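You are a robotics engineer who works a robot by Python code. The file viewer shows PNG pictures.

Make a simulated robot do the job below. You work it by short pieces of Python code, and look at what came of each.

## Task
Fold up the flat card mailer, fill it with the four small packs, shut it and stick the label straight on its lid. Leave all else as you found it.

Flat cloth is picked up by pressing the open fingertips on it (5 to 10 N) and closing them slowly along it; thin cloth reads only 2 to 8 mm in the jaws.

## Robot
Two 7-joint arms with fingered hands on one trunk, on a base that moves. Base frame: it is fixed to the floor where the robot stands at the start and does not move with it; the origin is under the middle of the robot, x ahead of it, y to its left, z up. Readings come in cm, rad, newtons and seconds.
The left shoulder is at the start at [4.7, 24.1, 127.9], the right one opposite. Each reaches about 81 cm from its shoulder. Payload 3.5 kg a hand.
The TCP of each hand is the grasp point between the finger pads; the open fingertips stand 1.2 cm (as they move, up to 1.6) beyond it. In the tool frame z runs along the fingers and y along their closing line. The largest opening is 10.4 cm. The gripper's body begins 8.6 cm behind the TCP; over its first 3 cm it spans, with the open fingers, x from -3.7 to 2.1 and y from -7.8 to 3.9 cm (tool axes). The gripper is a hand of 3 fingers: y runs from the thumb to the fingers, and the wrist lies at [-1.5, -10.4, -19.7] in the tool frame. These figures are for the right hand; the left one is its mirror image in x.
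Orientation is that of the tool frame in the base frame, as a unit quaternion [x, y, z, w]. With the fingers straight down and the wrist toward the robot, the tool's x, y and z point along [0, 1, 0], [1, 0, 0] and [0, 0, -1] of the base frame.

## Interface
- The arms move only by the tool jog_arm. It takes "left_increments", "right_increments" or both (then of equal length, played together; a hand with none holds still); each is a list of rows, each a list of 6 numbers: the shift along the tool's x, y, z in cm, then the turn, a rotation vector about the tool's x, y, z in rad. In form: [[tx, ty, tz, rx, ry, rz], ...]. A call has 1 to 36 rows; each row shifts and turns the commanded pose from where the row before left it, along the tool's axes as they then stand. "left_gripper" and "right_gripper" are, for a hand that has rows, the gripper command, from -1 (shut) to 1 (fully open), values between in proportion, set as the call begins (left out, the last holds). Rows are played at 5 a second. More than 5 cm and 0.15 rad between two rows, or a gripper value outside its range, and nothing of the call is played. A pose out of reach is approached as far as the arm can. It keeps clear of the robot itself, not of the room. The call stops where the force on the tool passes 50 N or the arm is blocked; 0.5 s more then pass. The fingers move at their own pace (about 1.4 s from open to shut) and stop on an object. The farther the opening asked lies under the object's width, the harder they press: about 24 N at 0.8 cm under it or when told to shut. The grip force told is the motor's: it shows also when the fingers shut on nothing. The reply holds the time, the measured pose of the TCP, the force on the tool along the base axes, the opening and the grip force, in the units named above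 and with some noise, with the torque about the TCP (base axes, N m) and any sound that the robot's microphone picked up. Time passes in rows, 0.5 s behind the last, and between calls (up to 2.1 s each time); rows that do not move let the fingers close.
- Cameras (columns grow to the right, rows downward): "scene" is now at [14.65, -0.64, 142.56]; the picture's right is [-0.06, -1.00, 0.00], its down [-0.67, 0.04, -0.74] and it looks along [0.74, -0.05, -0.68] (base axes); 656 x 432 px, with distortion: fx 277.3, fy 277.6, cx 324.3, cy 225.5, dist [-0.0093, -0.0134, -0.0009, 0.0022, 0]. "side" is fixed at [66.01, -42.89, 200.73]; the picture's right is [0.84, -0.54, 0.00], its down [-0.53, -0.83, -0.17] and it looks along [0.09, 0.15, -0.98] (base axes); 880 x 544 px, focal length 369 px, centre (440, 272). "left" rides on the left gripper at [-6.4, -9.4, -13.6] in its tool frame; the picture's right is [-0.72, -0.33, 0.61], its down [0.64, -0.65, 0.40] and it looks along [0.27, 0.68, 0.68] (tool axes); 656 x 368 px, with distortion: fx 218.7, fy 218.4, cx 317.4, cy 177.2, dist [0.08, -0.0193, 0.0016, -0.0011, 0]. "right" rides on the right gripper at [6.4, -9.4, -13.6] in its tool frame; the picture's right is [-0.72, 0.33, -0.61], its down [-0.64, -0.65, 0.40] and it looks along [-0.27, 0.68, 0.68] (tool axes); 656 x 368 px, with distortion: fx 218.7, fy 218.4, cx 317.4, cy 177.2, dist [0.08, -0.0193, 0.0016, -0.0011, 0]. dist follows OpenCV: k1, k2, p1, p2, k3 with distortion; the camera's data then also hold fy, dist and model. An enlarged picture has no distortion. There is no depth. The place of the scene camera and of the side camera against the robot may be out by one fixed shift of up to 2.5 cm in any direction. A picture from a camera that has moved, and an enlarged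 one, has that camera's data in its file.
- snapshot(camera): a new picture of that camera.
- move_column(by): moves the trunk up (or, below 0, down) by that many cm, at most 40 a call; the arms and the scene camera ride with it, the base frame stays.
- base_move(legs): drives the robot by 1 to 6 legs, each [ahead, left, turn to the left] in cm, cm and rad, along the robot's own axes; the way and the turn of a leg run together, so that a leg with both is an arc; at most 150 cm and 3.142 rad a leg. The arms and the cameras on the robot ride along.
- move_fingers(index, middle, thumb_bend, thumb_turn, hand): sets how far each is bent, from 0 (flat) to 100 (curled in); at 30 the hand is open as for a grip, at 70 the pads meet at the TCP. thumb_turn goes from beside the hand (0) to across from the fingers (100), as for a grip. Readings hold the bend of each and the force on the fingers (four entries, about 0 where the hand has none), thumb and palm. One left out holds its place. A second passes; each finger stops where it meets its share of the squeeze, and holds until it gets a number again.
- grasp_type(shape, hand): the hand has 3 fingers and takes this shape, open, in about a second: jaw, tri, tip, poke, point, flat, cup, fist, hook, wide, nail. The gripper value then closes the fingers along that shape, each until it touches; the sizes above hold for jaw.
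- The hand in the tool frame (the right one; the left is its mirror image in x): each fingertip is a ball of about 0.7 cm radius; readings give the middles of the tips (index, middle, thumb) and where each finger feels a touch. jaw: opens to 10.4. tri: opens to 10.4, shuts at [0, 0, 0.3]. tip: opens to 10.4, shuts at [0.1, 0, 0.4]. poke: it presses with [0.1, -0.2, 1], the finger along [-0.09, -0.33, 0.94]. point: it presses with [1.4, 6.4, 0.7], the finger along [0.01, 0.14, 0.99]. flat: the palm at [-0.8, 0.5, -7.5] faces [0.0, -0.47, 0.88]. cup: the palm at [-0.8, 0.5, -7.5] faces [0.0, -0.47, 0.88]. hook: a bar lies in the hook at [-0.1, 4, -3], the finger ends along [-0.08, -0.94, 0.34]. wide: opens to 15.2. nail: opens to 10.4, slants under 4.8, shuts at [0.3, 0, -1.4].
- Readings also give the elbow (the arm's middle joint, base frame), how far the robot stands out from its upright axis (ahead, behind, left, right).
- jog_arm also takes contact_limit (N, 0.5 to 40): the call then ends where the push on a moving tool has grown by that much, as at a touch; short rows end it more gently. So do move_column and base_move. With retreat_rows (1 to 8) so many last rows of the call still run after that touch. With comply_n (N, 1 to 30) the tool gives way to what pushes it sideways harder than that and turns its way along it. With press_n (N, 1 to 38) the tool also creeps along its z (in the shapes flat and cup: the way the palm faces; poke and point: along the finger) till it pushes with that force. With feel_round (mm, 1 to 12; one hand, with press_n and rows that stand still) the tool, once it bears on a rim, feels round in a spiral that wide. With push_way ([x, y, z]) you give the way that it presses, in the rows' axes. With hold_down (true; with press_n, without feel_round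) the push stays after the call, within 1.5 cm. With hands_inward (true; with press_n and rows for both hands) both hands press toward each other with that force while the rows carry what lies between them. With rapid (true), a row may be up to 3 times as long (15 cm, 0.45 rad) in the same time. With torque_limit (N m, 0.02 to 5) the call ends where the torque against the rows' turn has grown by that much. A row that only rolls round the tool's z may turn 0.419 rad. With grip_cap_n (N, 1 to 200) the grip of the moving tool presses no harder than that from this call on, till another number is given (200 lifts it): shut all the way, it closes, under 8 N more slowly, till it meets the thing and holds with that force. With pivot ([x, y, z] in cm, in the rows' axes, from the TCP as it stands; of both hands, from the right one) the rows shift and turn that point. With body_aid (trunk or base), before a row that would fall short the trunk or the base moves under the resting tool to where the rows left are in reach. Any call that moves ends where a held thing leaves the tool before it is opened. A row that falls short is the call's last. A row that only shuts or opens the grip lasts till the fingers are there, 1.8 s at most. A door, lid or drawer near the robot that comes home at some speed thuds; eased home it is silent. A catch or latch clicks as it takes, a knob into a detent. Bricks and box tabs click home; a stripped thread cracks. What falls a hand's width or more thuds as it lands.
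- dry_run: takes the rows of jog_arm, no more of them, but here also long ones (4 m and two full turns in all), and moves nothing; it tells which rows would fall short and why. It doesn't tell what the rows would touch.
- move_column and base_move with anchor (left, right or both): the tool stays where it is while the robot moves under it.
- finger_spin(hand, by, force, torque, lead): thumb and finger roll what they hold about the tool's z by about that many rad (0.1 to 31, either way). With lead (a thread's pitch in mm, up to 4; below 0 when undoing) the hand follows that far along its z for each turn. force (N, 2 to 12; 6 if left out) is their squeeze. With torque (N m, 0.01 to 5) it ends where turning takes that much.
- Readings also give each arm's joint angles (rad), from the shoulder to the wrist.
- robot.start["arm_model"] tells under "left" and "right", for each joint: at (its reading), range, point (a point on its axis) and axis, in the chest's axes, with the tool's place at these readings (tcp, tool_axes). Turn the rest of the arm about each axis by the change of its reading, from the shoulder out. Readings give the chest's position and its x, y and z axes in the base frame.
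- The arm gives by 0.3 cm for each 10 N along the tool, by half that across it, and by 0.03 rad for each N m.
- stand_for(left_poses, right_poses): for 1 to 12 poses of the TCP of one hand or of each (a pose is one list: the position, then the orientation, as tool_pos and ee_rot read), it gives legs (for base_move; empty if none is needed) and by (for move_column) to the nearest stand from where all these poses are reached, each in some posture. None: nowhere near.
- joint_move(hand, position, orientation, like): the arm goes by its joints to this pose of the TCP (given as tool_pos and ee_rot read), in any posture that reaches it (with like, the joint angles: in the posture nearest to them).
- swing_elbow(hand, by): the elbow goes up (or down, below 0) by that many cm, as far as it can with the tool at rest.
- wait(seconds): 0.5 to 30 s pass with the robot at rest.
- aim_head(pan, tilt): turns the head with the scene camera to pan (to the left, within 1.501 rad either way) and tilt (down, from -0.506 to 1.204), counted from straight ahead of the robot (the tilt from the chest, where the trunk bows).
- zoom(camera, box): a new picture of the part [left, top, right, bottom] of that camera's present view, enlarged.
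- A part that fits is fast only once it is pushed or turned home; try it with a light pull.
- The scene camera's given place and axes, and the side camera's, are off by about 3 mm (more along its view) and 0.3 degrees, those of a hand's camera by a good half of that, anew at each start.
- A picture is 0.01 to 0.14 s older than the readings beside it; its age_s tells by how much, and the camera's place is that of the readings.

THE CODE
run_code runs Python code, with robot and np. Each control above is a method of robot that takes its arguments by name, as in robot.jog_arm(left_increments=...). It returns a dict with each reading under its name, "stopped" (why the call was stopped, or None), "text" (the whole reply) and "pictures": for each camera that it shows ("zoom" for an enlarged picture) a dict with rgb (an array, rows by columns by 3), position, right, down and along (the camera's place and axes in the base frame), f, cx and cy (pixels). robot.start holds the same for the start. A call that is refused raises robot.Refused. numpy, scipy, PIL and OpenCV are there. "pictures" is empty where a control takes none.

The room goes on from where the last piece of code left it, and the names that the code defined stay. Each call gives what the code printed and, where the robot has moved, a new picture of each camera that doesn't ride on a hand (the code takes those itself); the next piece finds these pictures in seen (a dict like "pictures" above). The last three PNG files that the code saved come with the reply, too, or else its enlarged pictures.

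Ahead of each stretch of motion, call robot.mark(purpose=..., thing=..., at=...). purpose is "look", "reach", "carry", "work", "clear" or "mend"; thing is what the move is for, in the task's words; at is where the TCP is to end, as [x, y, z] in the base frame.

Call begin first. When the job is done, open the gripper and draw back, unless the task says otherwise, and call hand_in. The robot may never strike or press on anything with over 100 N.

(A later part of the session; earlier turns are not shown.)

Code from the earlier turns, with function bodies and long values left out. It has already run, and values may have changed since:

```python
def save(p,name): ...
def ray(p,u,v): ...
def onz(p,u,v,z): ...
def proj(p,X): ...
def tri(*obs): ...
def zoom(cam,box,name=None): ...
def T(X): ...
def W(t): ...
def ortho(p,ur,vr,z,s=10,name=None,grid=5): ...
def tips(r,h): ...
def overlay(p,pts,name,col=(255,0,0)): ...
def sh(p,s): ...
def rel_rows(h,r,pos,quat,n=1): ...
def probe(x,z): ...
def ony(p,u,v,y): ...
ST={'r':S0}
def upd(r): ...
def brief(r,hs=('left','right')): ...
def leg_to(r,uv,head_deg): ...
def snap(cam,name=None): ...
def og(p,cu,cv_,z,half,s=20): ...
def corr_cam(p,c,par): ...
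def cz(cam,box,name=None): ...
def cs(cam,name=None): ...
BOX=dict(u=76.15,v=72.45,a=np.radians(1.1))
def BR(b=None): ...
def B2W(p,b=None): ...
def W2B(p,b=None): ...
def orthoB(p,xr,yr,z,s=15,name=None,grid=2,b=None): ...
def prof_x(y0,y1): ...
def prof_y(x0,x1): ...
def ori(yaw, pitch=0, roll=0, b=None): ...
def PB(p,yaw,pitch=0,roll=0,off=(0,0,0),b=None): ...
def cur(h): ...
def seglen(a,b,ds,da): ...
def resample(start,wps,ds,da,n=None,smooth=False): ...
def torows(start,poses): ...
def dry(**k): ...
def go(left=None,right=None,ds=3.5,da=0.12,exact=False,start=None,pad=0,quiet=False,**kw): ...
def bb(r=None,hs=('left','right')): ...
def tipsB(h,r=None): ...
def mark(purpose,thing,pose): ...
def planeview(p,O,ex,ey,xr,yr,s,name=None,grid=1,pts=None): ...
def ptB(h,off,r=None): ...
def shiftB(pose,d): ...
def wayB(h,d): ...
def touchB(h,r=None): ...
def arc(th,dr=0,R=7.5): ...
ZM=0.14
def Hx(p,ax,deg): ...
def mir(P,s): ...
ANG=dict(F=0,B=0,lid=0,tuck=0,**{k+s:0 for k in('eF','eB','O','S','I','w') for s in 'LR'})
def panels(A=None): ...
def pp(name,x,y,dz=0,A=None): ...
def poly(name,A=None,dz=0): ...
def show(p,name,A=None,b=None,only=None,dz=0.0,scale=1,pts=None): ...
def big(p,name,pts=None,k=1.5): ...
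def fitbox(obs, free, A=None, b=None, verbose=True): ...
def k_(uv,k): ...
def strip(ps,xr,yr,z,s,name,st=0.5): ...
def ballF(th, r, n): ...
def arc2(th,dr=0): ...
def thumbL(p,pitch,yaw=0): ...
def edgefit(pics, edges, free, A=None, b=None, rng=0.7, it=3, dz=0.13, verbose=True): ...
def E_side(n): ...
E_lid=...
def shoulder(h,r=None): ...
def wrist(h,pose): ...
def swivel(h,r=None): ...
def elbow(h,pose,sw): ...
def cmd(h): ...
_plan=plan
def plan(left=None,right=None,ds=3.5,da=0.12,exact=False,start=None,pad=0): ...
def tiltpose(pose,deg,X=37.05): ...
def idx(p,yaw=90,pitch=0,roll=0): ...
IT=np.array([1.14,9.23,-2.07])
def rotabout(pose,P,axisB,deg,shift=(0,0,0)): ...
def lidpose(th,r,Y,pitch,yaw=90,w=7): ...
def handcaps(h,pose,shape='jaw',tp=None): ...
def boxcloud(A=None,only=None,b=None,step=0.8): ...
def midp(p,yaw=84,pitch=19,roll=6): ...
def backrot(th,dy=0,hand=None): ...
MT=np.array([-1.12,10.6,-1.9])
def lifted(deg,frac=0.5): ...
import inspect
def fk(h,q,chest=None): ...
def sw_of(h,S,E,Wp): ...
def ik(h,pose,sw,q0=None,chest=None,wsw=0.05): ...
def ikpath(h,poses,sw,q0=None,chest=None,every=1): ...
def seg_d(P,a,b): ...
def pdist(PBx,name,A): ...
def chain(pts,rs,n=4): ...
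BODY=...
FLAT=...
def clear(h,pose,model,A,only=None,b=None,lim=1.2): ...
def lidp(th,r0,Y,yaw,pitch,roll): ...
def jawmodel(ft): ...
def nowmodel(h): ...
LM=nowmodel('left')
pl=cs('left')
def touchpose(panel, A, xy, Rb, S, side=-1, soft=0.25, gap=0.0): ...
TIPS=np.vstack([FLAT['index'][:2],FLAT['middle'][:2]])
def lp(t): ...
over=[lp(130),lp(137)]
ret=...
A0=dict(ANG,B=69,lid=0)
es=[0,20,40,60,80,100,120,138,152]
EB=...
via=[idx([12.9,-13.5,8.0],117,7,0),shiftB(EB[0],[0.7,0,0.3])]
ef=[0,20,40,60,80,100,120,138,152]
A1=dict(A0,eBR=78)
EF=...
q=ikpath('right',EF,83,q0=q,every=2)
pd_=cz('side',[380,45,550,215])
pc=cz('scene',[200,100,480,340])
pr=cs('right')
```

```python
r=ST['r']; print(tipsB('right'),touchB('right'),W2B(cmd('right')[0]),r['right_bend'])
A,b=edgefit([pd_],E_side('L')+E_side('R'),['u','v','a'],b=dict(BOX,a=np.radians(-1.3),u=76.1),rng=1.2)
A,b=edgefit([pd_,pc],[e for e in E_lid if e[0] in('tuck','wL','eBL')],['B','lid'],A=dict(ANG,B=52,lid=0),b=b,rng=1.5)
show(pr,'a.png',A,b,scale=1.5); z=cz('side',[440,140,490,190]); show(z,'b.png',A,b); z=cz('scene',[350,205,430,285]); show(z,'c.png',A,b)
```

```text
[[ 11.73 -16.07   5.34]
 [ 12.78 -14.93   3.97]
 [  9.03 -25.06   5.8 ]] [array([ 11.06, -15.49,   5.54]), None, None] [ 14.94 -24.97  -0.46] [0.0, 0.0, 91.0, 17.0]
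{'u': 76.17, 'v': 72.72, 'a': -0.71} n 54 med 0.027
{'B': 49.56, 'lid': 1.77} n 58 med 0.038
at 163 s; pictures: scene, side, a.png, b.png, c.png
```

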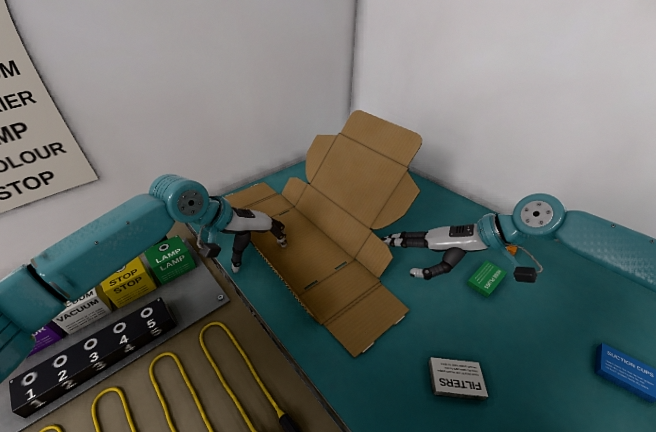

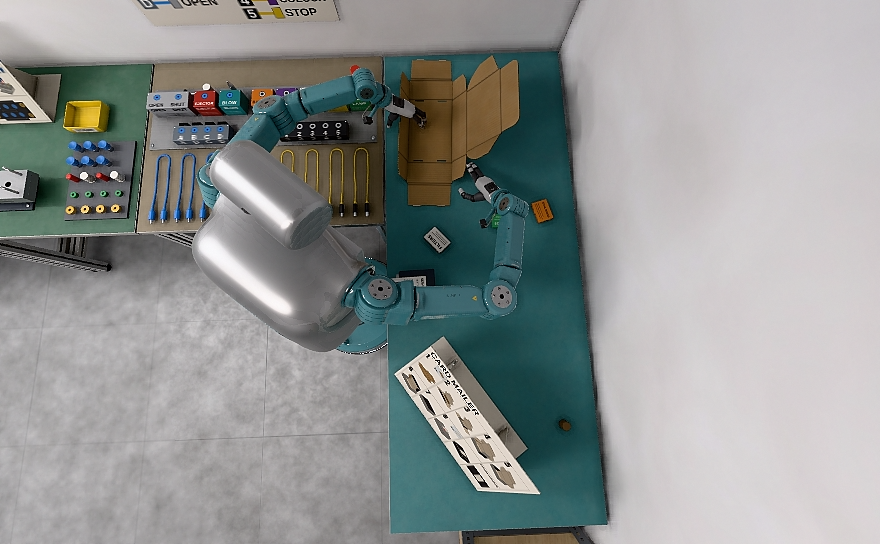

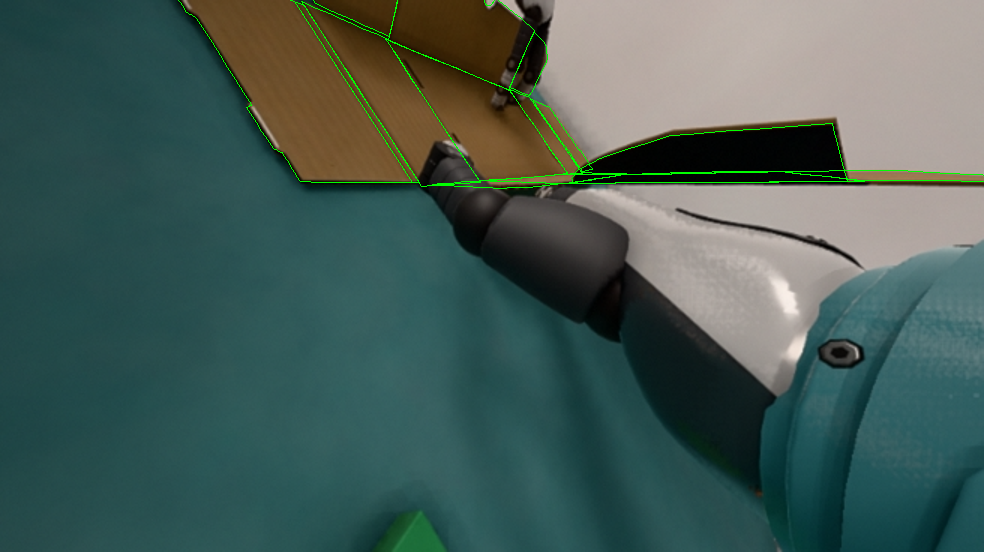

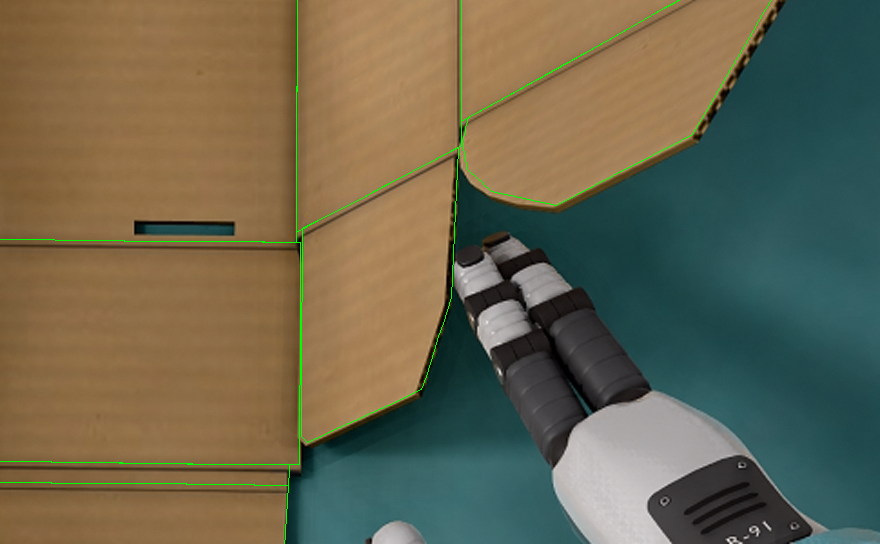

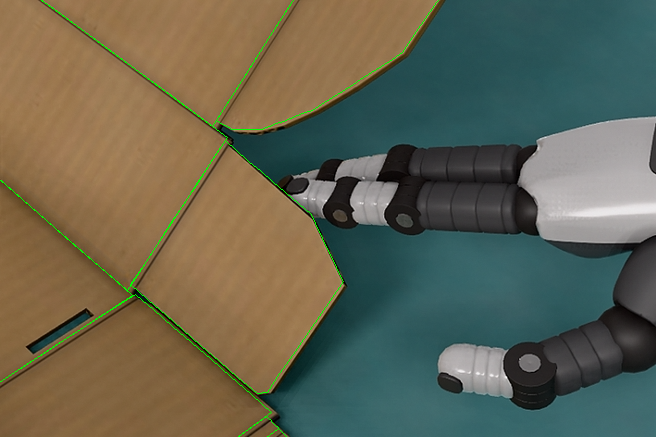

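```python
Rk=cur('right')[1]; BOX.update(b)
def at(p,R,off): return (B2W(p)-R.apply(np.array(off,float)),R)
IT=np.array([1.14,9.5,-2.18]); MT=np.array([-1.12,10.65,-1.98])
print(W2B(cmd('right')[0]+Rk.apply(IT)))
t1=at([12.6,-16.6,5.0],Rk,IT); t2=at([13.8,-17.0,4.3],Rk,IT)
mark('mend','mailer: free the fingertip from the ear edge',t2)
r=go(right=[t1,t2],ds=1.0)
print(tipsB('right'),touchB('right'))
pd_=cz('side',[380,45,550,215]); pc=cz('scene',[200,100,480,340])
A,b=edgefit([pd_],E_side('L')+E_side('R'),['u','v','a'],rng=1.0)
show(pd_,'a.png',dict(ANG,B=55,lid=0),b); show(pc,'b.png',dict(ANG,B=55,lid=0),b)
```

```text
[ 11.32 -16.73   3.03]
t 166.8 stopped: None
  >> right joints allow a turn about the tool's z of: [3.84, -1.047]
  L B [-8.64  0.94  1.37] F [-3.36 -1.63 29.7 ] w 9.53 g 0.1 ff [0.1, 30.7, 0.1, 0.1, 0.1, 0.0] elbT [ 31.21  65.07 100.14]
  R B [ 19.26 -24.64   1.29] F [-0.25 -0.53  0.5 ] w 7.11 g 0.0 ff [0.1, 0.0, 0.1, 0.0, 0.0, 0.0] elbT [ 93.62  11.49 104.43]
[[ 13.98 -16.96   4.36]
 [ 15.35 -14.91   4.26]
 [ 12.42 -25.18   6.34]] []
{'u': 76.18, 'v': 72.73, 'a': -0.73} n 54 med 0.033
at 167 s; pictures: scene, side, a.png, b.png
```

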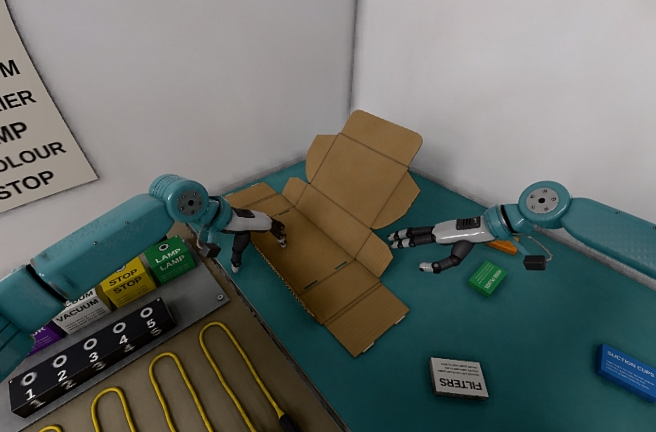

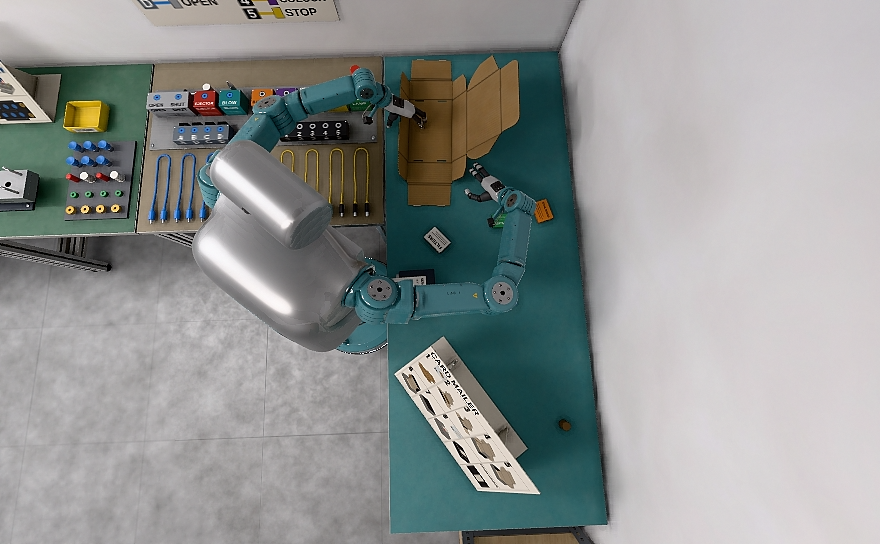

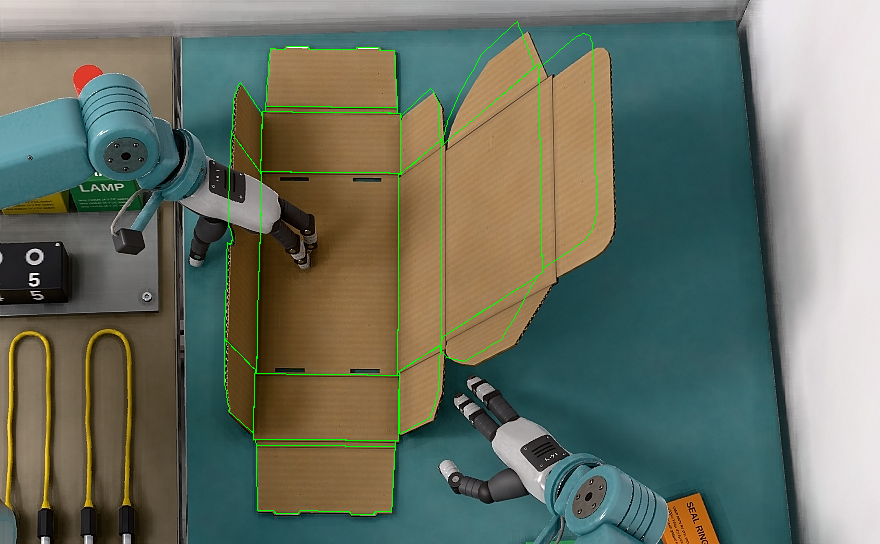

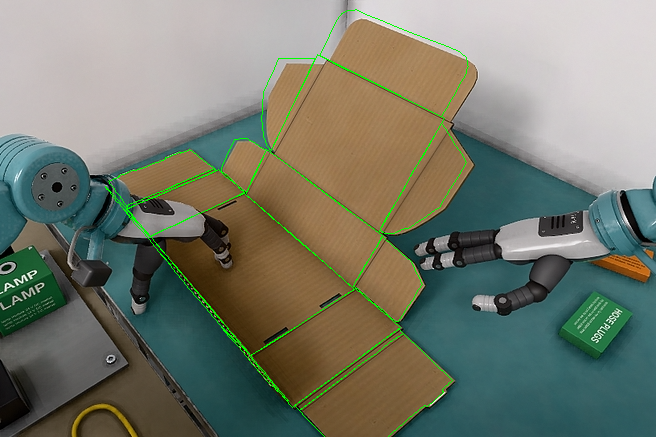

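```python
BOX.update(b)
A,_=edgefit([pd_,pc],[e for e in E_lid if e[0] in('tuck','wL','eBL')],['B','lid'],A=dict(ANG,B=49.5,lid=1),rng=1.0)
ANG.update(B=A['B'],lid=A['lid'])
E_F=[('F',(-15.15,-11),(-15.15,-2)),('eFR',(-8.4,-19.05),(-13.3,-19.05)),('eFL',(-8.4,19.05),(-13.3,19.05)),('eFR',(-15,-12),(-14.7,-16.4))]
A,_=edgefit([pd_,pc],E_F,['F'],rng=0.8)
A0=dict(ANG)
es=[0,20,40,60,80,100,116]
EB=[touchpose('eBR',dict(A0,eBR=e),(7.65+np.interp(e,[0,60],[3.8,3.3]),-11.75-5.3),ori(np.interp(e,[0,60,116],[116,108,96]),np.interp(e,[0,116],[13,2]),0),TIPS) for e in es]
pre=[shiftB(EB[0],[0.6,0,-0.1])]
for p in pre: print(W2B(p[0]+p[1].apply(IT)).round(1),clear('right',p,FLAT,A0))
for e,p in zip(es,EB): print(e,W2B(p[0]+p[1].apply(IT)).round(1),W2B(p[0]+p[1].apply(MT)).round(1),clear('right',p,FLAT,dict(A0,eBR=e)))
A1=dict(A0,eBR=58)
ef=[0,20,40,60,80,100,120,138,154]
EF=[touchpose('eFR',dict(A1,eFR=e),(-7.65-3.3,-11.75-5.5),ori(np.interp(e,[0,60,154],[80,96,122]),np.interp(e,[0,152],[0,-6]),0),TIPS) for e in ef]
tr_=[midp([4.6,-13.3,5.6],96,2,0),midp([1.2,-16.8,5.0],93,2,0),midp([-4.5,-20.6,4.2],87,1,0),midp([-9.3,-21.0,3.2],82,0,0),shiftB(EF[0],[-1.1,-1.5,0.2])]
for p in tr_: print(W2B(p[0]+p[1].apply(MT)).round(1),clear('right',p,FLAT,A1))
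for e,p in zip(ef,EF): print(e,W2B(p[0]+p[1].apply(IT)).round(1),W2B(p[0]+p[1].apply(MT)).round(1),clear('right',p,FLAT,dict(A1,eFR=e)))
q=ikpath('right',pre+EB+tr_+EF,83,every=3)
```

```text
{'B': 48.52, 'lid': 1.81} n 58 med 0.053
{'F': 68.73} n 45 med 0.038
[ 11.3 -16.6   1.9] index4/eBR:0.19o
0 [ 10.7 -16.6   2. ] [ 12.2 -14.6   2. ] index4/eBR:-0.36o middle4/eBR:0.83o
20 [  9.  -17.    3.2] [ 10.6 -15.    3.2] index0/eBR:-0.00o middle0/eBR:0.45o
40 [  6.7 -17.6   4.3] [  8.4 -15.7   4.3] index0/eBR:0.23o middle0/eBR:-0.00o
60 [  5.  -16.9   5.3] [  6.8 -15.1   5.3] index0/eBR:0.88o middle0/eBR:-0.00o
80 [  4.1 -15.2   6. ] [  6.  -13.5   5.9] middle0/eBR:-0.00o
100 [  3.8 -13.2   6.3] [  5.8 -11.7   6.1] middle0/eBR:-0.00o
116 [  3.8 -11.6   6.2] [  6.  -10.2   6. ] middle0/eBR:-0.00o
[  4.6 -13.3   5.6] index0/eBR:0.82i middle3/eBR:-0.15i
[  1.2 -16.8   5. ] 
[ -4.5 -20.6   4.2] 
[ -9.3 -21.    3.2] middle0/eFR:1.13o
[-10.8 -18.2   2.6] middle2/eFR:0.88o
0 [-12.1 -17.5   2.6] [ -9.7 -16.7   2.4] middle3/eFR:-0.41o
20 [-10.2 -17.8   3.4] [ -7.8 -16.9   3.2] middle2/eFR:-0.00o
40 [ -8.5 -17.5   4.2] [ -6.2 -16.3   4. ] middle0/eFR:-0.00o
60 [ -7.  -16.6   4.9] [ -4.8 -15.2   4.6] middle0/eFR:-0.00o
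80 [ -5.9 -15.1   5.3] [ -3.9 -13.6   5. ] middle0/eFR:-0.00o
100 [ -5.5 -13.4   5.4] [ -3.6 -11.7   5.2] middle0/eFR:0.00o
120 [ -5.6 -11.6   5.3] [-3.9 -9.7  5.1] index0/eFR:0.94o middle0/eFR:0.00o
138 [ -6. -10.   5.] [-4.5 -8.   4.7] index0/eFR:0.42o middle0/eFR:0.00o
154 [-6.4 -8.1  4.5] [-5.1 -6.   4.2] index0/eFR:-0.00o middle0/eFR:0.06o
0 q [ 1.1   0.93 -1.18  1.43  1.93 -0.72 -1.  ] err 0.0 sw 83 elbT [ 93.  10. 101.] wrT [100.  36.  94.]
3 q [ 1.1   1.03 -1.18  1.8   1.49 -0.68 -0.39] err 0.0 sw 83 elbT [ 93.   7. 103.] wrT [93. 35. 98.]
6 q [ 1.33  0.9  -1.38  1.94  1.06 -0.85  0.32] err 0.0 sw 83 elbT [ 94.  12. 105.] wrT [ 86.  39. 103.]
9 q [ 1.28  0.94 -1.43  2.25  0.74 -1.01  0.76] err 0.0 sw 83 elbT [ 94.  11. 104.] wrT [ 78.  34. 102.]
12 q [ 1.43  0.42 -1.81  2.36  0.44 -1.53  1.57] err 0.0 sw 83 elbT [ 88.  26. 103.] wrT [ 62.  34. 100.]
15 q [ 1.4   0.69 -1.62  2.31  0.64 -1.24  1.1 ] err 0.0 sw 83 elbT [ 92.  19. 104.] wrT [ 70.  36. 102.]
18 q [ 1.45  0.72 -1.48  1.99  1.08 -1.02  0.42] err 0.0 sw 83 elbT [ 93.  18. 105.] wrT [ 78.  42. 104.]
21 q [ 1.5   0.51 -1.49  1.56  1.42 -0.99 -0.14] err 0.0 sw 83 elbT [ 90.  24. 106.] wrT [ 81.  51. 104.]
at 167 s; pictures: none, as the robot has not moved
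```

```python
ANG.update(F=68.7)
mark('work','mailer: fold the right back ear in',EB[-1])
r=go(right=pre+EB,ds=1.1,da=0.1)
print(tipsB('right'),touchB('right'))
z=cz('side',[400,110,490,200]); pc=cz('scene',[270,190,430,340]); pr=cs('right')
A=dict(ANG,eBR=116)
show(z,'a.png',A); show(pc,'b.png',A); show(pr,'c.png',A,scale=1.5)
```

```text
t 170.9 stopped: None
  >> right joints allow a turn about the tool's z of: [2.618, -3.142]
  L B [-8.66  0.94  1.41] F [-3.72 -0.19 30.7 ] w 9.55 g 0.0 ff [0.0, 30.8, 0.0, 0.0, 0.1, 0.1] elbT [ 31.19  65.13 100.38]
  R B [  5.99 -20.89   3.86] F [ 0.47 -0.53  0.7 ] w 7.03 g 0.3 ff [0.0, 0.7, 0.0, 0.1, 0.0, 0.0] elbT [ 93.5   14.42 105.1 ]
[[  3.88 -11.72   6.42]
 [  5.94 -10.42   6.11]
 [ -0.59 -18.57   8.74]] [None, array([ 6.35, -9.45,  6.06]), None]
at 171 s; pictures: scene, side, a.png, b.png, c.png
```

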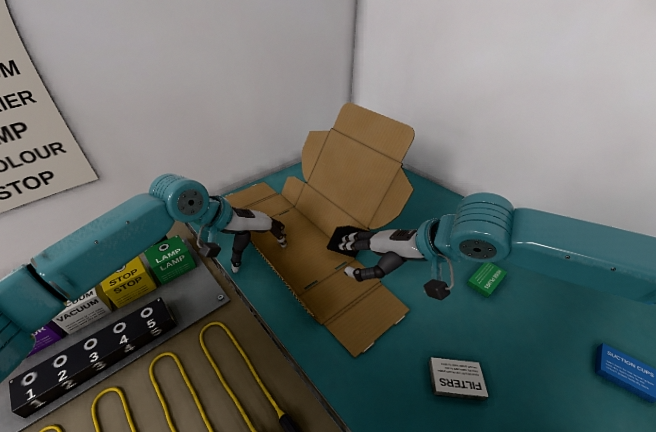

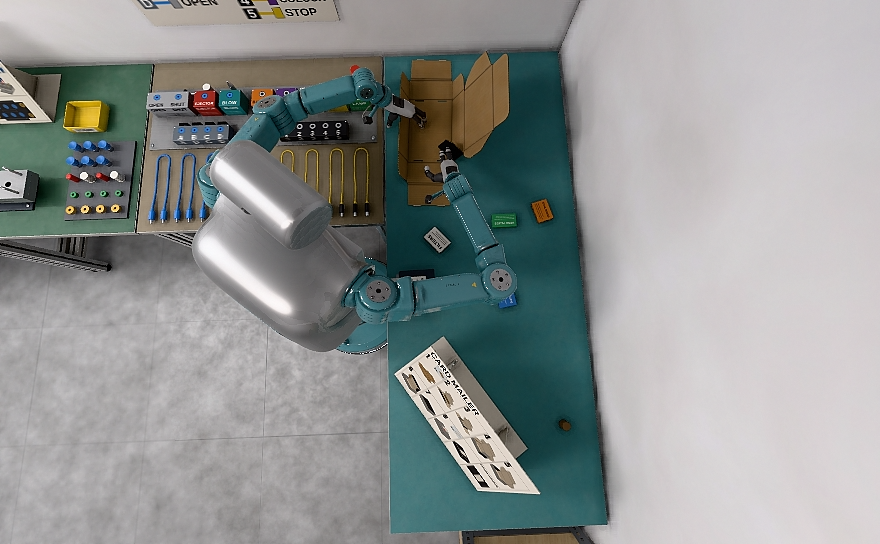

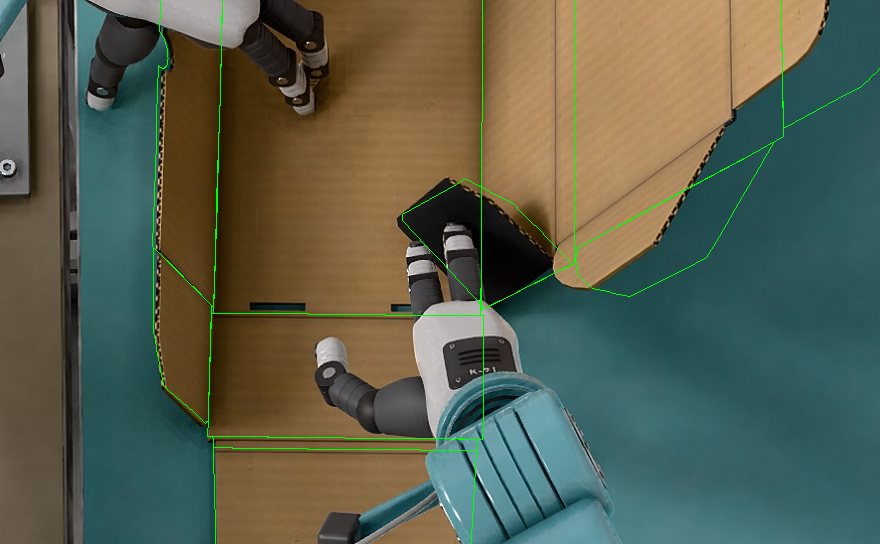

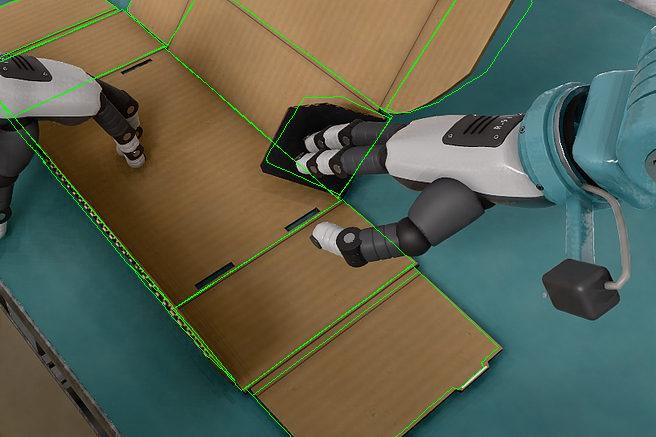

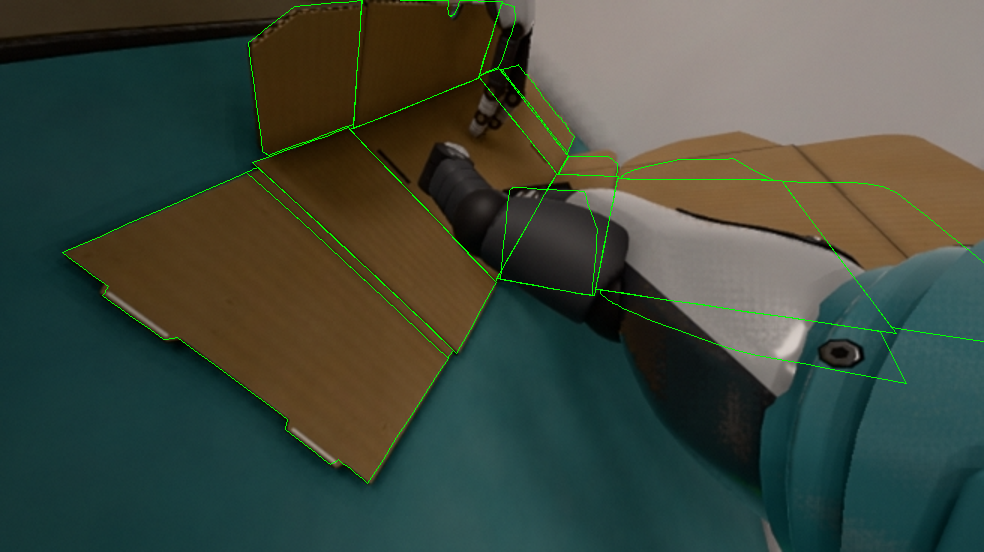

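```python
mark('reach','mailer: right front ear',tr_[-1])
r=go(right=tr_,ds=2.4,da=0.1,quiet=True); bb(r,('right',)); print(tipsB('right'),touchB('right'))
z=cz('side',[390,110,490,200]); show(z,'a.png',dict(ANG,eBR=58))
if abs(np.array(r['right_wrist_force'])).max()<3 and max(r['right_finger forces'])<1:
    mark('work','mailer: fold the right front ear in',EF[-1])
    r=go(right=EF,ds=1.3,da=0.1)
    print(tipsB('right'),touchB('right'))
z=cz('side',[390,110,490,200]); pc=cz('scene',[240,190,430,350]); pr=cs('right')
A=dict(ANG,eBR=58,eFR=154)
show(z,'b.png',A); show(pc,'c.png',A)
```

```text
t 173.8 stopped: None
  >> right joints allow a turn about the tool's z of: [0.349, -4.363]
  R B [-13.77 -28.48   0.6 ] F [ 0.75 -0.22 -0.7 ] w 7.11 g 0.1 ff [0.1, 0.1, 0.0, 0.0, 0.0, 0.1] elbT [86.3  21.68 95.16]
[[-13.29 -18.99   2.81]
 [-10.91 -18.21   2.43]
 [-19.56 -24.27   5.31]] []
t 177.9 stopped: None
  >> right joints allow a turn about the tool's z of: [3.142, -1.396]
  L B [-8.64  0.93  1.41] F [-2.03 -0.38 30.1 ] w 9.55 g 0.0 ff [0.0, 30.5, 0.0, 0.1, 0.0, 0.0] elbT [ 31.17  65.35 100.23]
  R B [ -0.19 -15.7    3.41] F [ 1.39 -0.28  0.8 ] w 7.11 g 0.0 ff [0.2, 0.4, 0.0, 0.1, 0.0, 0.0] elbT [ 89.96  23.84 104.14]
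[[ -6.2   -8.12   4.71]
 [ -4.91  -6.     4.21]
 [ -7.52 -15.98   7.84]] [None, array([-5.6 , -5.54,  3.98]), None]
at 178 s; pictures: scene, side, a.png, b.png, c.png
```

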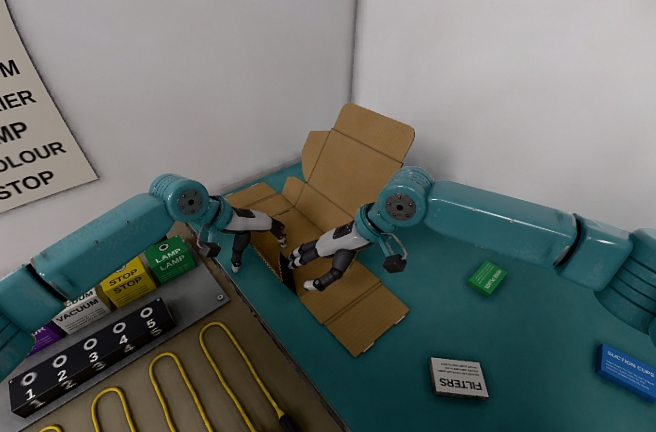

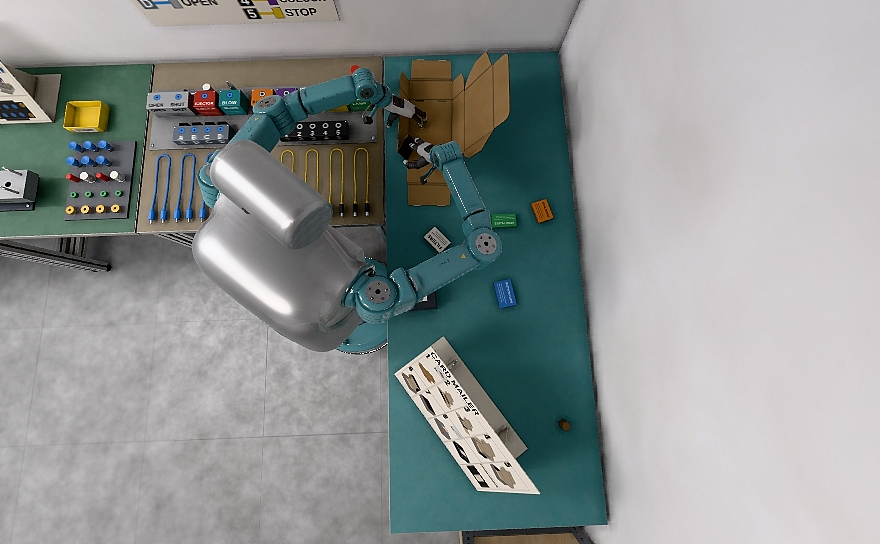

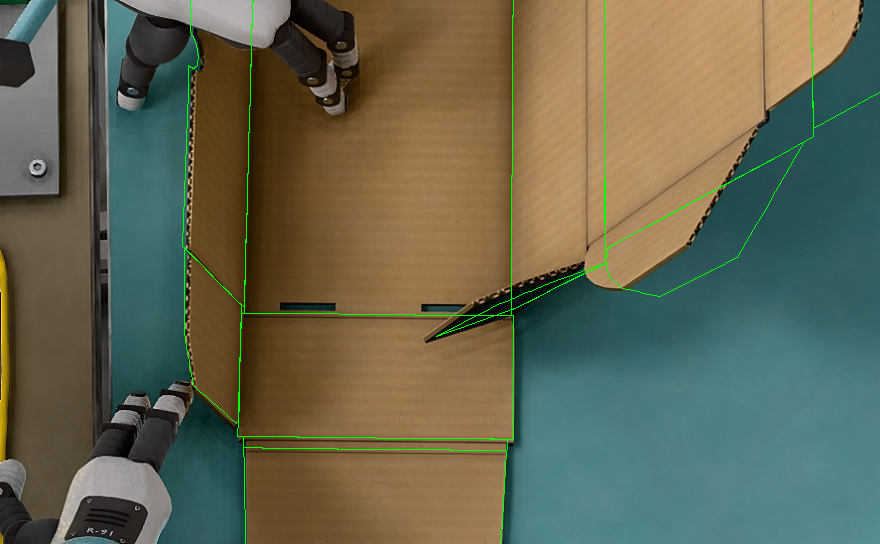

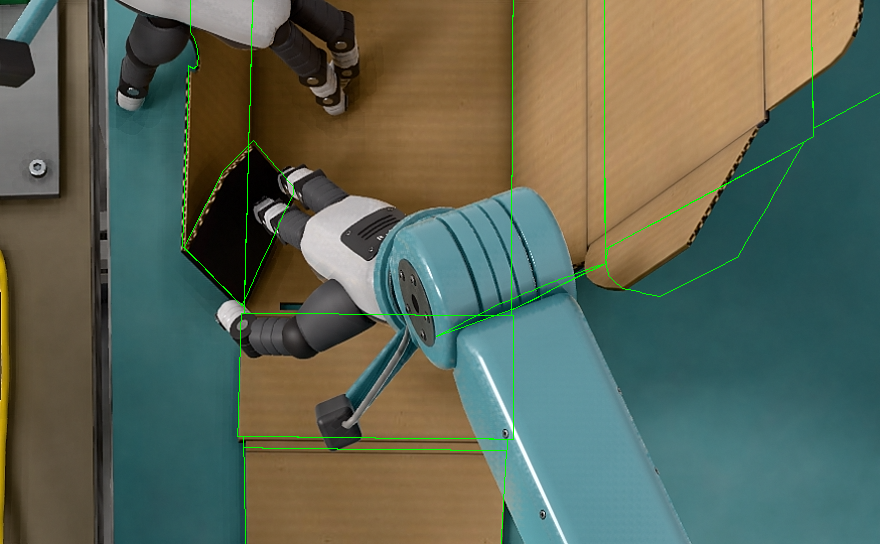

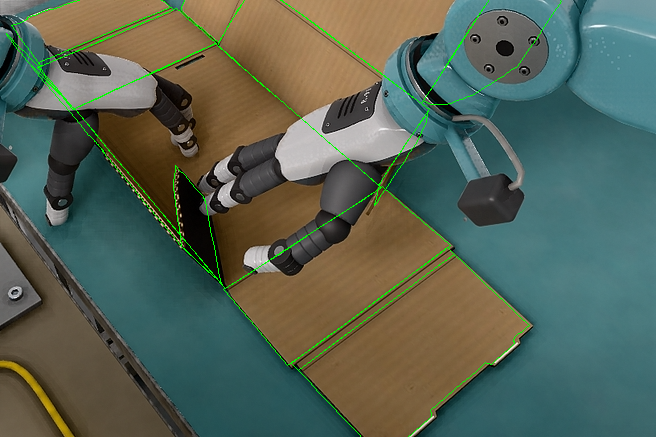

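```python
pd_=cz('side',[380,45,550,215]); pc=cz('scene',[200,90,480,360])
A,b=edgefit([pd_],E_side('L')+E_side('R'),['u','v','a'],rng=0.8); BOX.update(b)
A,_=edgefit([pd_,pc],[e for e in E_lid if e[0] in('tuck','wL','eBL')],['B','lid'],A=dict(ANG,B=59,lid=1),rng=1.2)
ANG.update(B=A['B'],lid=A['lid'],eBR=65,eFR=80,F=69)
def seg_seg(a,b,c,d):
    P=np.linspace(a,b,40); return seg_d(P,np.array(c,float),np.array(d,float)).min()
BOARD=[((77.6,-1.4,106.3),(103,-35,105.5)),((77.6,-1.4,106.3),(65.6,-10.4,80))]
def armclear(P):
    S,E,Wr=T(P[1]),T(P[3]),T(P[5]); bd=min(seg_seg(a,b_,*e) for a,b_ in((S,E),(E,Wr)) for e in BOARD)
    Q=np.vstack([np.linspace(S,E,20),np.linspace(E,Wr,20)]); dd=np.linalg.norm(np.maximum(0,np.maximum(np.array([63.9,9.5,80])-Q,Q-np.array([78.5,22,87.3]))),axis=1).min()
    return round(bd,1),round(dd,1)
def ikpath(h,poses,sw,q0=None,chest=None,every=1):
    q=q0
    for i,p in enumerate(poses):
        q,e,P=ik(h,p,sw,q,chest)
        if i%every==0 or i==len(poses)-1: print(i,'q',q.round(2),'err',round(e,2),'sw',round(sw_of(h,P[1],P[3],P[5])),'elbT',T(P[3]).round(0),'wrT',T(P[5]).round(0),'board/disp',armclear(P))
    return q
Rout=[midp([-3.8,-9.0,5.0],122,-5,0),midp([-3.0,-13,5.3],122,-3,0),midp([-2,-19,5.0],122,1,2)]
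Rdn=[midp([-1,-26,3.8],122,6,4),midp([-0.5,-30.2,2.2],122,8,5),midp([-0.8,-29.8,1.05],122,8,5)]
Rin=[midp([-2.4,-26.9,1.05],122,8,5),midp([-2.8,-25.9,1.5],122,9,5),midp([-2.8,-25.2,2.3],122,10,5)]
for p in Rout+Rdn+Rin: print(W2B(p[0]+p[1].apply(MT)).round(1),'thumbT',T(p[0]+p[1].apply([6.3,3.3,-4.9])).round(1),'palmT',T(p[0]+p[1].apply([0,0.9,-9])).round(1),clear('right',p,FLAT,ANG))
print(swivel('right'))
q=ikpath('right',Rout+Rdn+Rin,78)
pin=PB([-8.55,2.6,5.2],0,10)
ikpath('left',[pin,tiltpose(pin,12,7.75)],swivel('left'))
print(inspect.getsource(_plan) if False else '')
```

```text
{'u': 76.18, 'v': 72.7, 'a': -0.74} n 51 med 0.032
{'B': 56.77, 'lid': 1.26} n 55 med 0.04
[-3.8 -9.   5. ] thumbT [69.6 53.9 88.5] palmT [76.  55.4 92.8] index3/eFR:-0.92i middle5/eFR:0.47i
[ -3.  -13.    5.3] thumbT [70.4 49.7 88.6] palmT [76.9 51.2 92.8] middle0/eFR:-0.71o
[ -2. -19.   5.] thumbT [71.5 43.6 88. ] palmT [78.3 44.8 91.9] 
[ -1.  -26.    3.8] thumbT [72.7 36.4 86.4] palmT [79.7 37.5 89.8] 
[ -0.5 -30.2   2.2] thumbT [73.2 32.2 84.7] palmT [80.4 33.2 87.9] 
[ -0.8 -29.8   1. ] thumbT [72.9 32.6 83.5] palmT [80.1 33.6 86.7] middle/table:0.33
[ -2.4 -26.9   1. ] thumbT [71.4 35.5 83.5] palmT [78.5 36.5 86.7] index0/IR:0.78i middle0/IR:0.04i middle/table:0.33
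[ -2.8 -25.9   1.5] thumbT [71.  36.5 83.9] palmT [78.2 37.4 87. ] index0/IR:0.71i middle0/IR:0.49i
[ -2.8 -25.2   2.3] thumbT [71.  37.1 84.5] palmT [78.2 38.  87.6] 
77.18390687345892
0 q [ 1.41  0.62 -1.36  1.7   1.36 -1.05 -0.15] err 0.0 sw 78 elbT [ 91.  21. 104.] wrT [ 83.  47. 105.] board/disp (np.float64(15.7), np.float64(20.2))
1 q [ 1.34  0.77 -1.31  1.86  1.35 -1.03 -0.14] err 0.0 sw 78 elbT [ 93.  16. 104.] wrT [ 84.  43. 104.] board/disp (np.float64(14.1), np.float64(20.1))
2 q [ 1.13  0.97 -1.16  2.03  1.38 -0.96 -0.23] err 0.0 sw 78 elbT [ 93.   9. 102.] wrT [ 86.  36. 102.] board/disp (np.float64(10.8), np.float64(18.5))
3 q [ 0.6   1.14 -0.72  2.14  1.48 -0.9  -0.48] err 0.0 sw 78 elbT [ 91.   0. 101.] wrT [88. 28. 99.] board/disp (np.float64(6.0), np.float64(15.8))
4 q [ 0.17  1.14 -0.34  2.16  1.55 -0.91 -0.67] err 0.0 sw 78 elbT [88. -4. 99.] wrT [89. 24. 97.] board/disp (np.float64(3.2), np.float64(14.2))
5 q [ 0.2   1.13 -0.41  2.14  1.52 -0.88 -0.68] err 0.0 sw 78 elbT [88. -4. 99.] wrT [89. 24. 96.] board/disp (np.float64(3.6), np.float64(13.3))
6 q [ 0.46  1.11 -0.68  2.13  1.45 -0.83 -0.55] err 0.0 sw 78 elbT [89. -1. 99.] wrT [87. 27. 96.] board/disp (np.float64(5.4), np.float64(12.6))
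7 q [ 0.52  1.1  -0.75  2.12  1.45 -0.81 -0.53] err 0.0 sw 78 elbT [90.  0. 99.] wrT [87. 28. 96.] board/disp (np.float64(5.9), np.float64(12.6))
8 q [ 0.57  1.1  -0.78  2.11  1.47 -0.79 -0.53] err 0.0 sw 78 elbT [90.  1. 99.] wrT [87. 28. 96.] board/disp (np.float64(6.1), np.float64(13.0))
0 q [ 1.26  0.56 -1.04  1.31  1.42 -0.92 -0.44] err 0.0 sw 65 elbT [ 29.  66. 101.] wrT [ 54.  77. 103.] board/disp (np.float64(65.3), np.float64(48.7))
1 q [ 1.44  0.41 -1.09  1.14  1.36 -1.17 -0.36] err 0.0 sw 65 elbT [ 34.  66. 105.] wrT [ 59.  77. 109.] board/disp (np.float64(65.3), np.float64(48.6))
at 180 s; pictures: 426_zoom.png, 427_zoom.png
```

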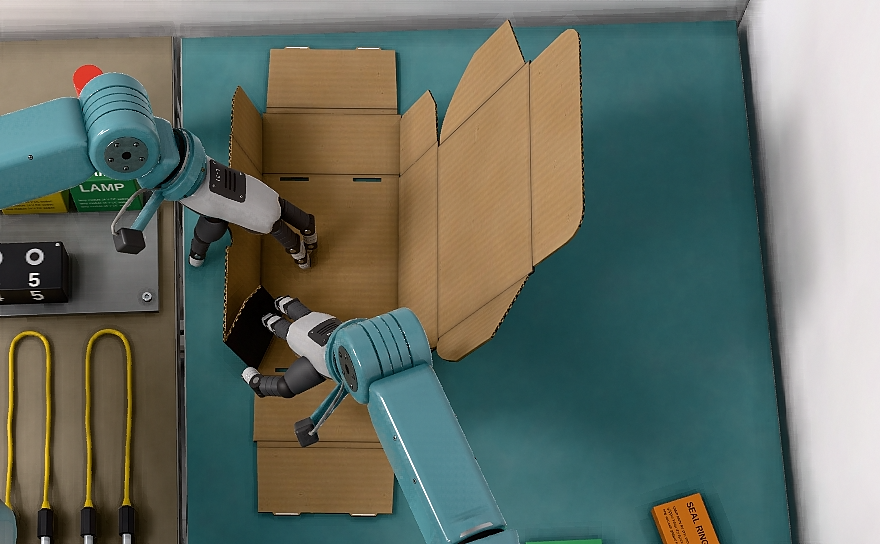

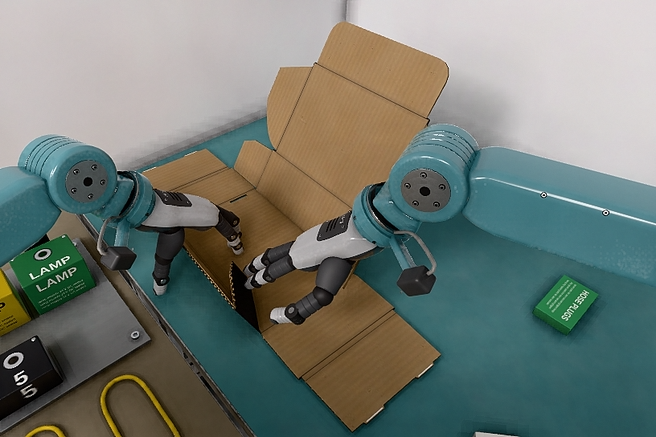

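```python
def armclear(P):
    S,E,Wr=T(P[1]),T(P[3]),T(P[5]); bd=min(seg_seg(a,b_,*e) for a,b_ in((S,E),(E,Wr)) for e in BOARD)
    Q=np.vstack([np.linspace(S,E,20),np.linspace(E,Wr,20)]); dd=np.linalg.norm(np.maximum(0,np.maximum(np.array([63.9,9.5,80])-Q,Q-np.array([78.5,22,87.3]))),axis=1).min()
    return float(round(bd,1)),float(round(dd,1))
print('before',armclear(fk('right',[0.894, 0.974, -0.984, 1.264, 2.162, -0.538, -1.08])[2]))
for yaw,pi,ro in[(135,12,8),(140,12,8),(145,15,12),(150,15,12),(155,17,14)]:
    for sw in(65,80,95):
        p=midp([-1,-29.3,1.05],yaw,pi,ro); q,e,P=ik('right',p,sw)
        print(yaw,pi,sw,q.round(2),T(P[3]).round(0),armclear(P),'thumb',T(p[0]+p[1].apply([6.3,3.3,-4.9])).round(1),'thenar',T(p[0]+p[1].apply([5,-0.3,-7])).round(1),'palm',T(p[0]+p[1].apply([0,0.9,-9])).round(1))
# packs, measured again
z1=cz('side',[410,185,570,320],'a.png')
```

```text
before (9.5, 16.8)
135 12 65 [ 0.38  0.92 -0.4   1.85  1.71 -1.23 -1.03] [87.  1. 95.] (7.0, 12.6) thumb [75.4 32.8 83.4] thenar [79.3 31.1 84.5] palm [82.4 35.4 86. ]
135 12 80 [ 0.58  1.09 -0.74  1.85  1.88 -1.02 -1.08] [90.  1. 99.] (6.3, 16.3) thumb [75.4 32.8 83.4] thenar [79.3 31.1 84.5] palm [82.4 35.4 86. ]
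135 12 95 [ 1.    1.2  -1.29  1.85  2.1  -0.82 -1.19] [ 93.   2. 104.] (7.5, 17.3) thumb [75.4 32.8 83.4] thenar [79.3 31.1 84.5] palm [82.4 35.4 86. ]
140 12 65 [ 0.49  0.91 -0.48  1.77  1.75 -1.29 -1.11] [88.  3. 95.] (7.9, 13.2) thumb [76.3 32.9 83.4] thenar [80.3 31.6 84.5] palm [83.1 36.1 86. ]
140 12 80 [ 0.7   1.06 -0.84  1.77  1.93 -1.09 -1.17] [91.  3. 99.] (7.4, 17.1) thumb [76.3 32.9 83.4] thenar [80.3 31.6 84.5] palm [83.1 36.1 86. ]
140 12 95 [ 1.1   1.15 -1.37  1.77  2.15 -0.9  -1.29] [ 93.   4. 104.] (8.4, 18.5) thumb [76.3 32.9 83.4] thenar [80.3 31.6 84.5] palm [83.1 36.1 86. ]
145 15 65 [ 0.63  0.86 -0.6   1.59  1.86 -1.41 -1.23] [89.  6. 95.] (9.4, 12.6) thumb [77.6 33.2 83.4] thenar [81.8 32.3 84.2] palm [84.1 37.1 85.4]
145 15 80 [ 0.84  0.99 -0.96  1.59  2.06 -1.23 -1.31] [91.  6. 99.] (9.1, 16.5) thumb [77.6 33.2 83.4] thenar [81.8 32.3 84.2] palm [84.1 37.1 85.4]
145 15 95 [ 1.16  1.05 -1.43  1.59  2.28 -1.07 -1.43] [ 93.   7. 103.] (9.9, 19.6) thumb [77.6 33.2 83.4] thenar [81.8 32.3 84.2] palm [84.1 37.1 85.4]
150 15 65 [ 0.73  0.83 -0.68  1.49  1.88 -1.48 -1.31] [89.  8. 95.] (10.4, 12.8) thumb [78.5 33.5 83.4] thenar [82.7 32.9 84.2] palm [84.7 38.  85.4]
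150 15 80 [ 0.93  0.94 -1.04  1.49  2.08 -1.31 -1.38] [92.  8. 99.] (10.2, 16.6) thumb [78.5 33.5 83.4] thenar [82.7 32.9 84.2] palm [84.7 38.  85.4]
150 15 95 [ 1.22  0.99 -1.47  1.49  2.3  -1.16 -1.49] [ 93.   9. 103.] (10.9, 19.9) thumb [78.5 33.5 83.4] thenar [82.7 32.9 84.2] palm [84.7 38.  85.4]
155 17 65 [ 0.84  0.76 -0.78  1.33  1.92 -1.58 -1.41] [89. 11. 96.] (11.8, 13.0) thumb [79.5 33.9 83.3] thenar [83.9 33.8 83.9] palm [85.3 39.  85. ]
155 17 80 [ 1.02  0.85 -1.12  1.33  2.13 -1.43 -1.48] [92. 11. 99.] (11.7, 16.4) thumb [79.5 33.9 83.3] thenar [83.9 33.8 83.9] palm [85.3 39.  85. ]
155 17 95 [ 1.25  0.89 -1.51  1.33  2.35 -1.3  -1.59] [ 93.  12. 103.] (12.2, 19.4) thumb [79.5 33.9 83.3] thenar [83.9 33.8 83.9] palm [85.3 39.  85. ]
at 182 s; pictures: a.png
```

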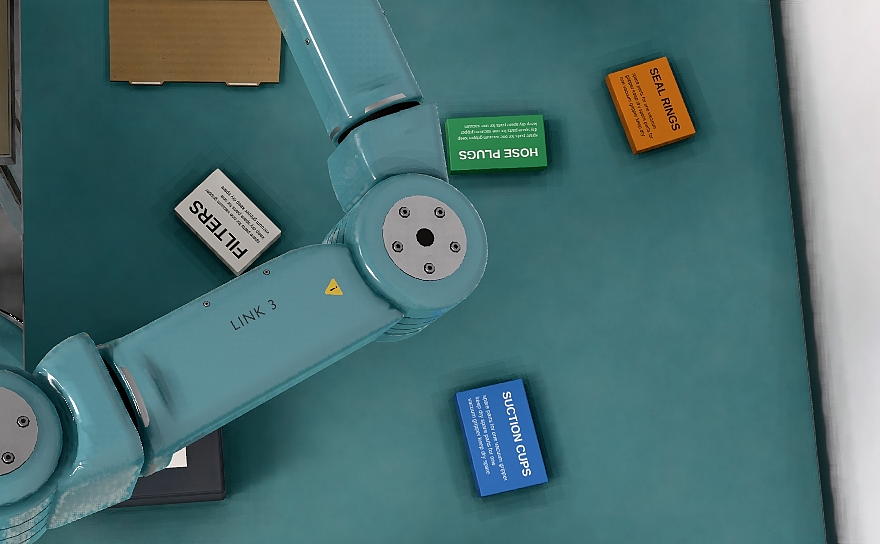

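```python
zw=cz('scene',[415,345,505,415],'a.png'); zg=cz('scene',[450,215,540,305],'b.png'); zb=cz('scene',[580,325,656,405],'c.png')
for n,px in dict(white=[(218,168),(282,231),(237,274),(174,209)],green=[(446,117),(544,114),(547,166),(449,170)],orange=[(605,72),(666,56),(696,132),(635,151)],blue=[(456,391),(523,378),(546,481),(479,495)]).items():
    print(n,[T(onz(z1,u,v,82)).round(1).tolist() for u,v in px])
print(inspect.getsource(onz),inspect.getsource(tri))
```

```text
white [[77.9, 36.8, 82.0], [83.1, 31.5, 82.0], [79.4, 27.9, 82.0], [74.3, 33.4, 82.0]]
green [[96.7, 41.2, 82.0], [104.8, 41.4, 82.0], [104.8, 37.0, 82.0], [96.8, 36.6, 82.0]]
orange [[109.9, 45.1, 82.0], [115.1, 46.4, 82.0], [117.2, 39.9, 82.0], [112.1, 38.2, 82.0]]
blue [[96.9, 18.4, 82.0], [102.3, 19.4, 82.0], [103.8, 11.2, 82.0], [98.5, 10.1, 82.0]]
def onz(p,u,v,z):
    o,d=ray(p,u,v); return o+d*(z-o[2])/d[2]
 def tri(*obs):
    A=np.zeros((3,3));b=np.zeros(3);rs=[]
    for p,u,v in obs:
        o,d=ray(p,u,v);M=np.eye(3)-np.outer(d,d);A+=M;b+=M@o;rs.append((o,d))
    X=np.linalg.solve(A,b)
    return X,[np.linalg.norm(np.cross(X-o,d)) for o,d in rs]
at 185 s; pictures: a.png, b.png, c.png
```

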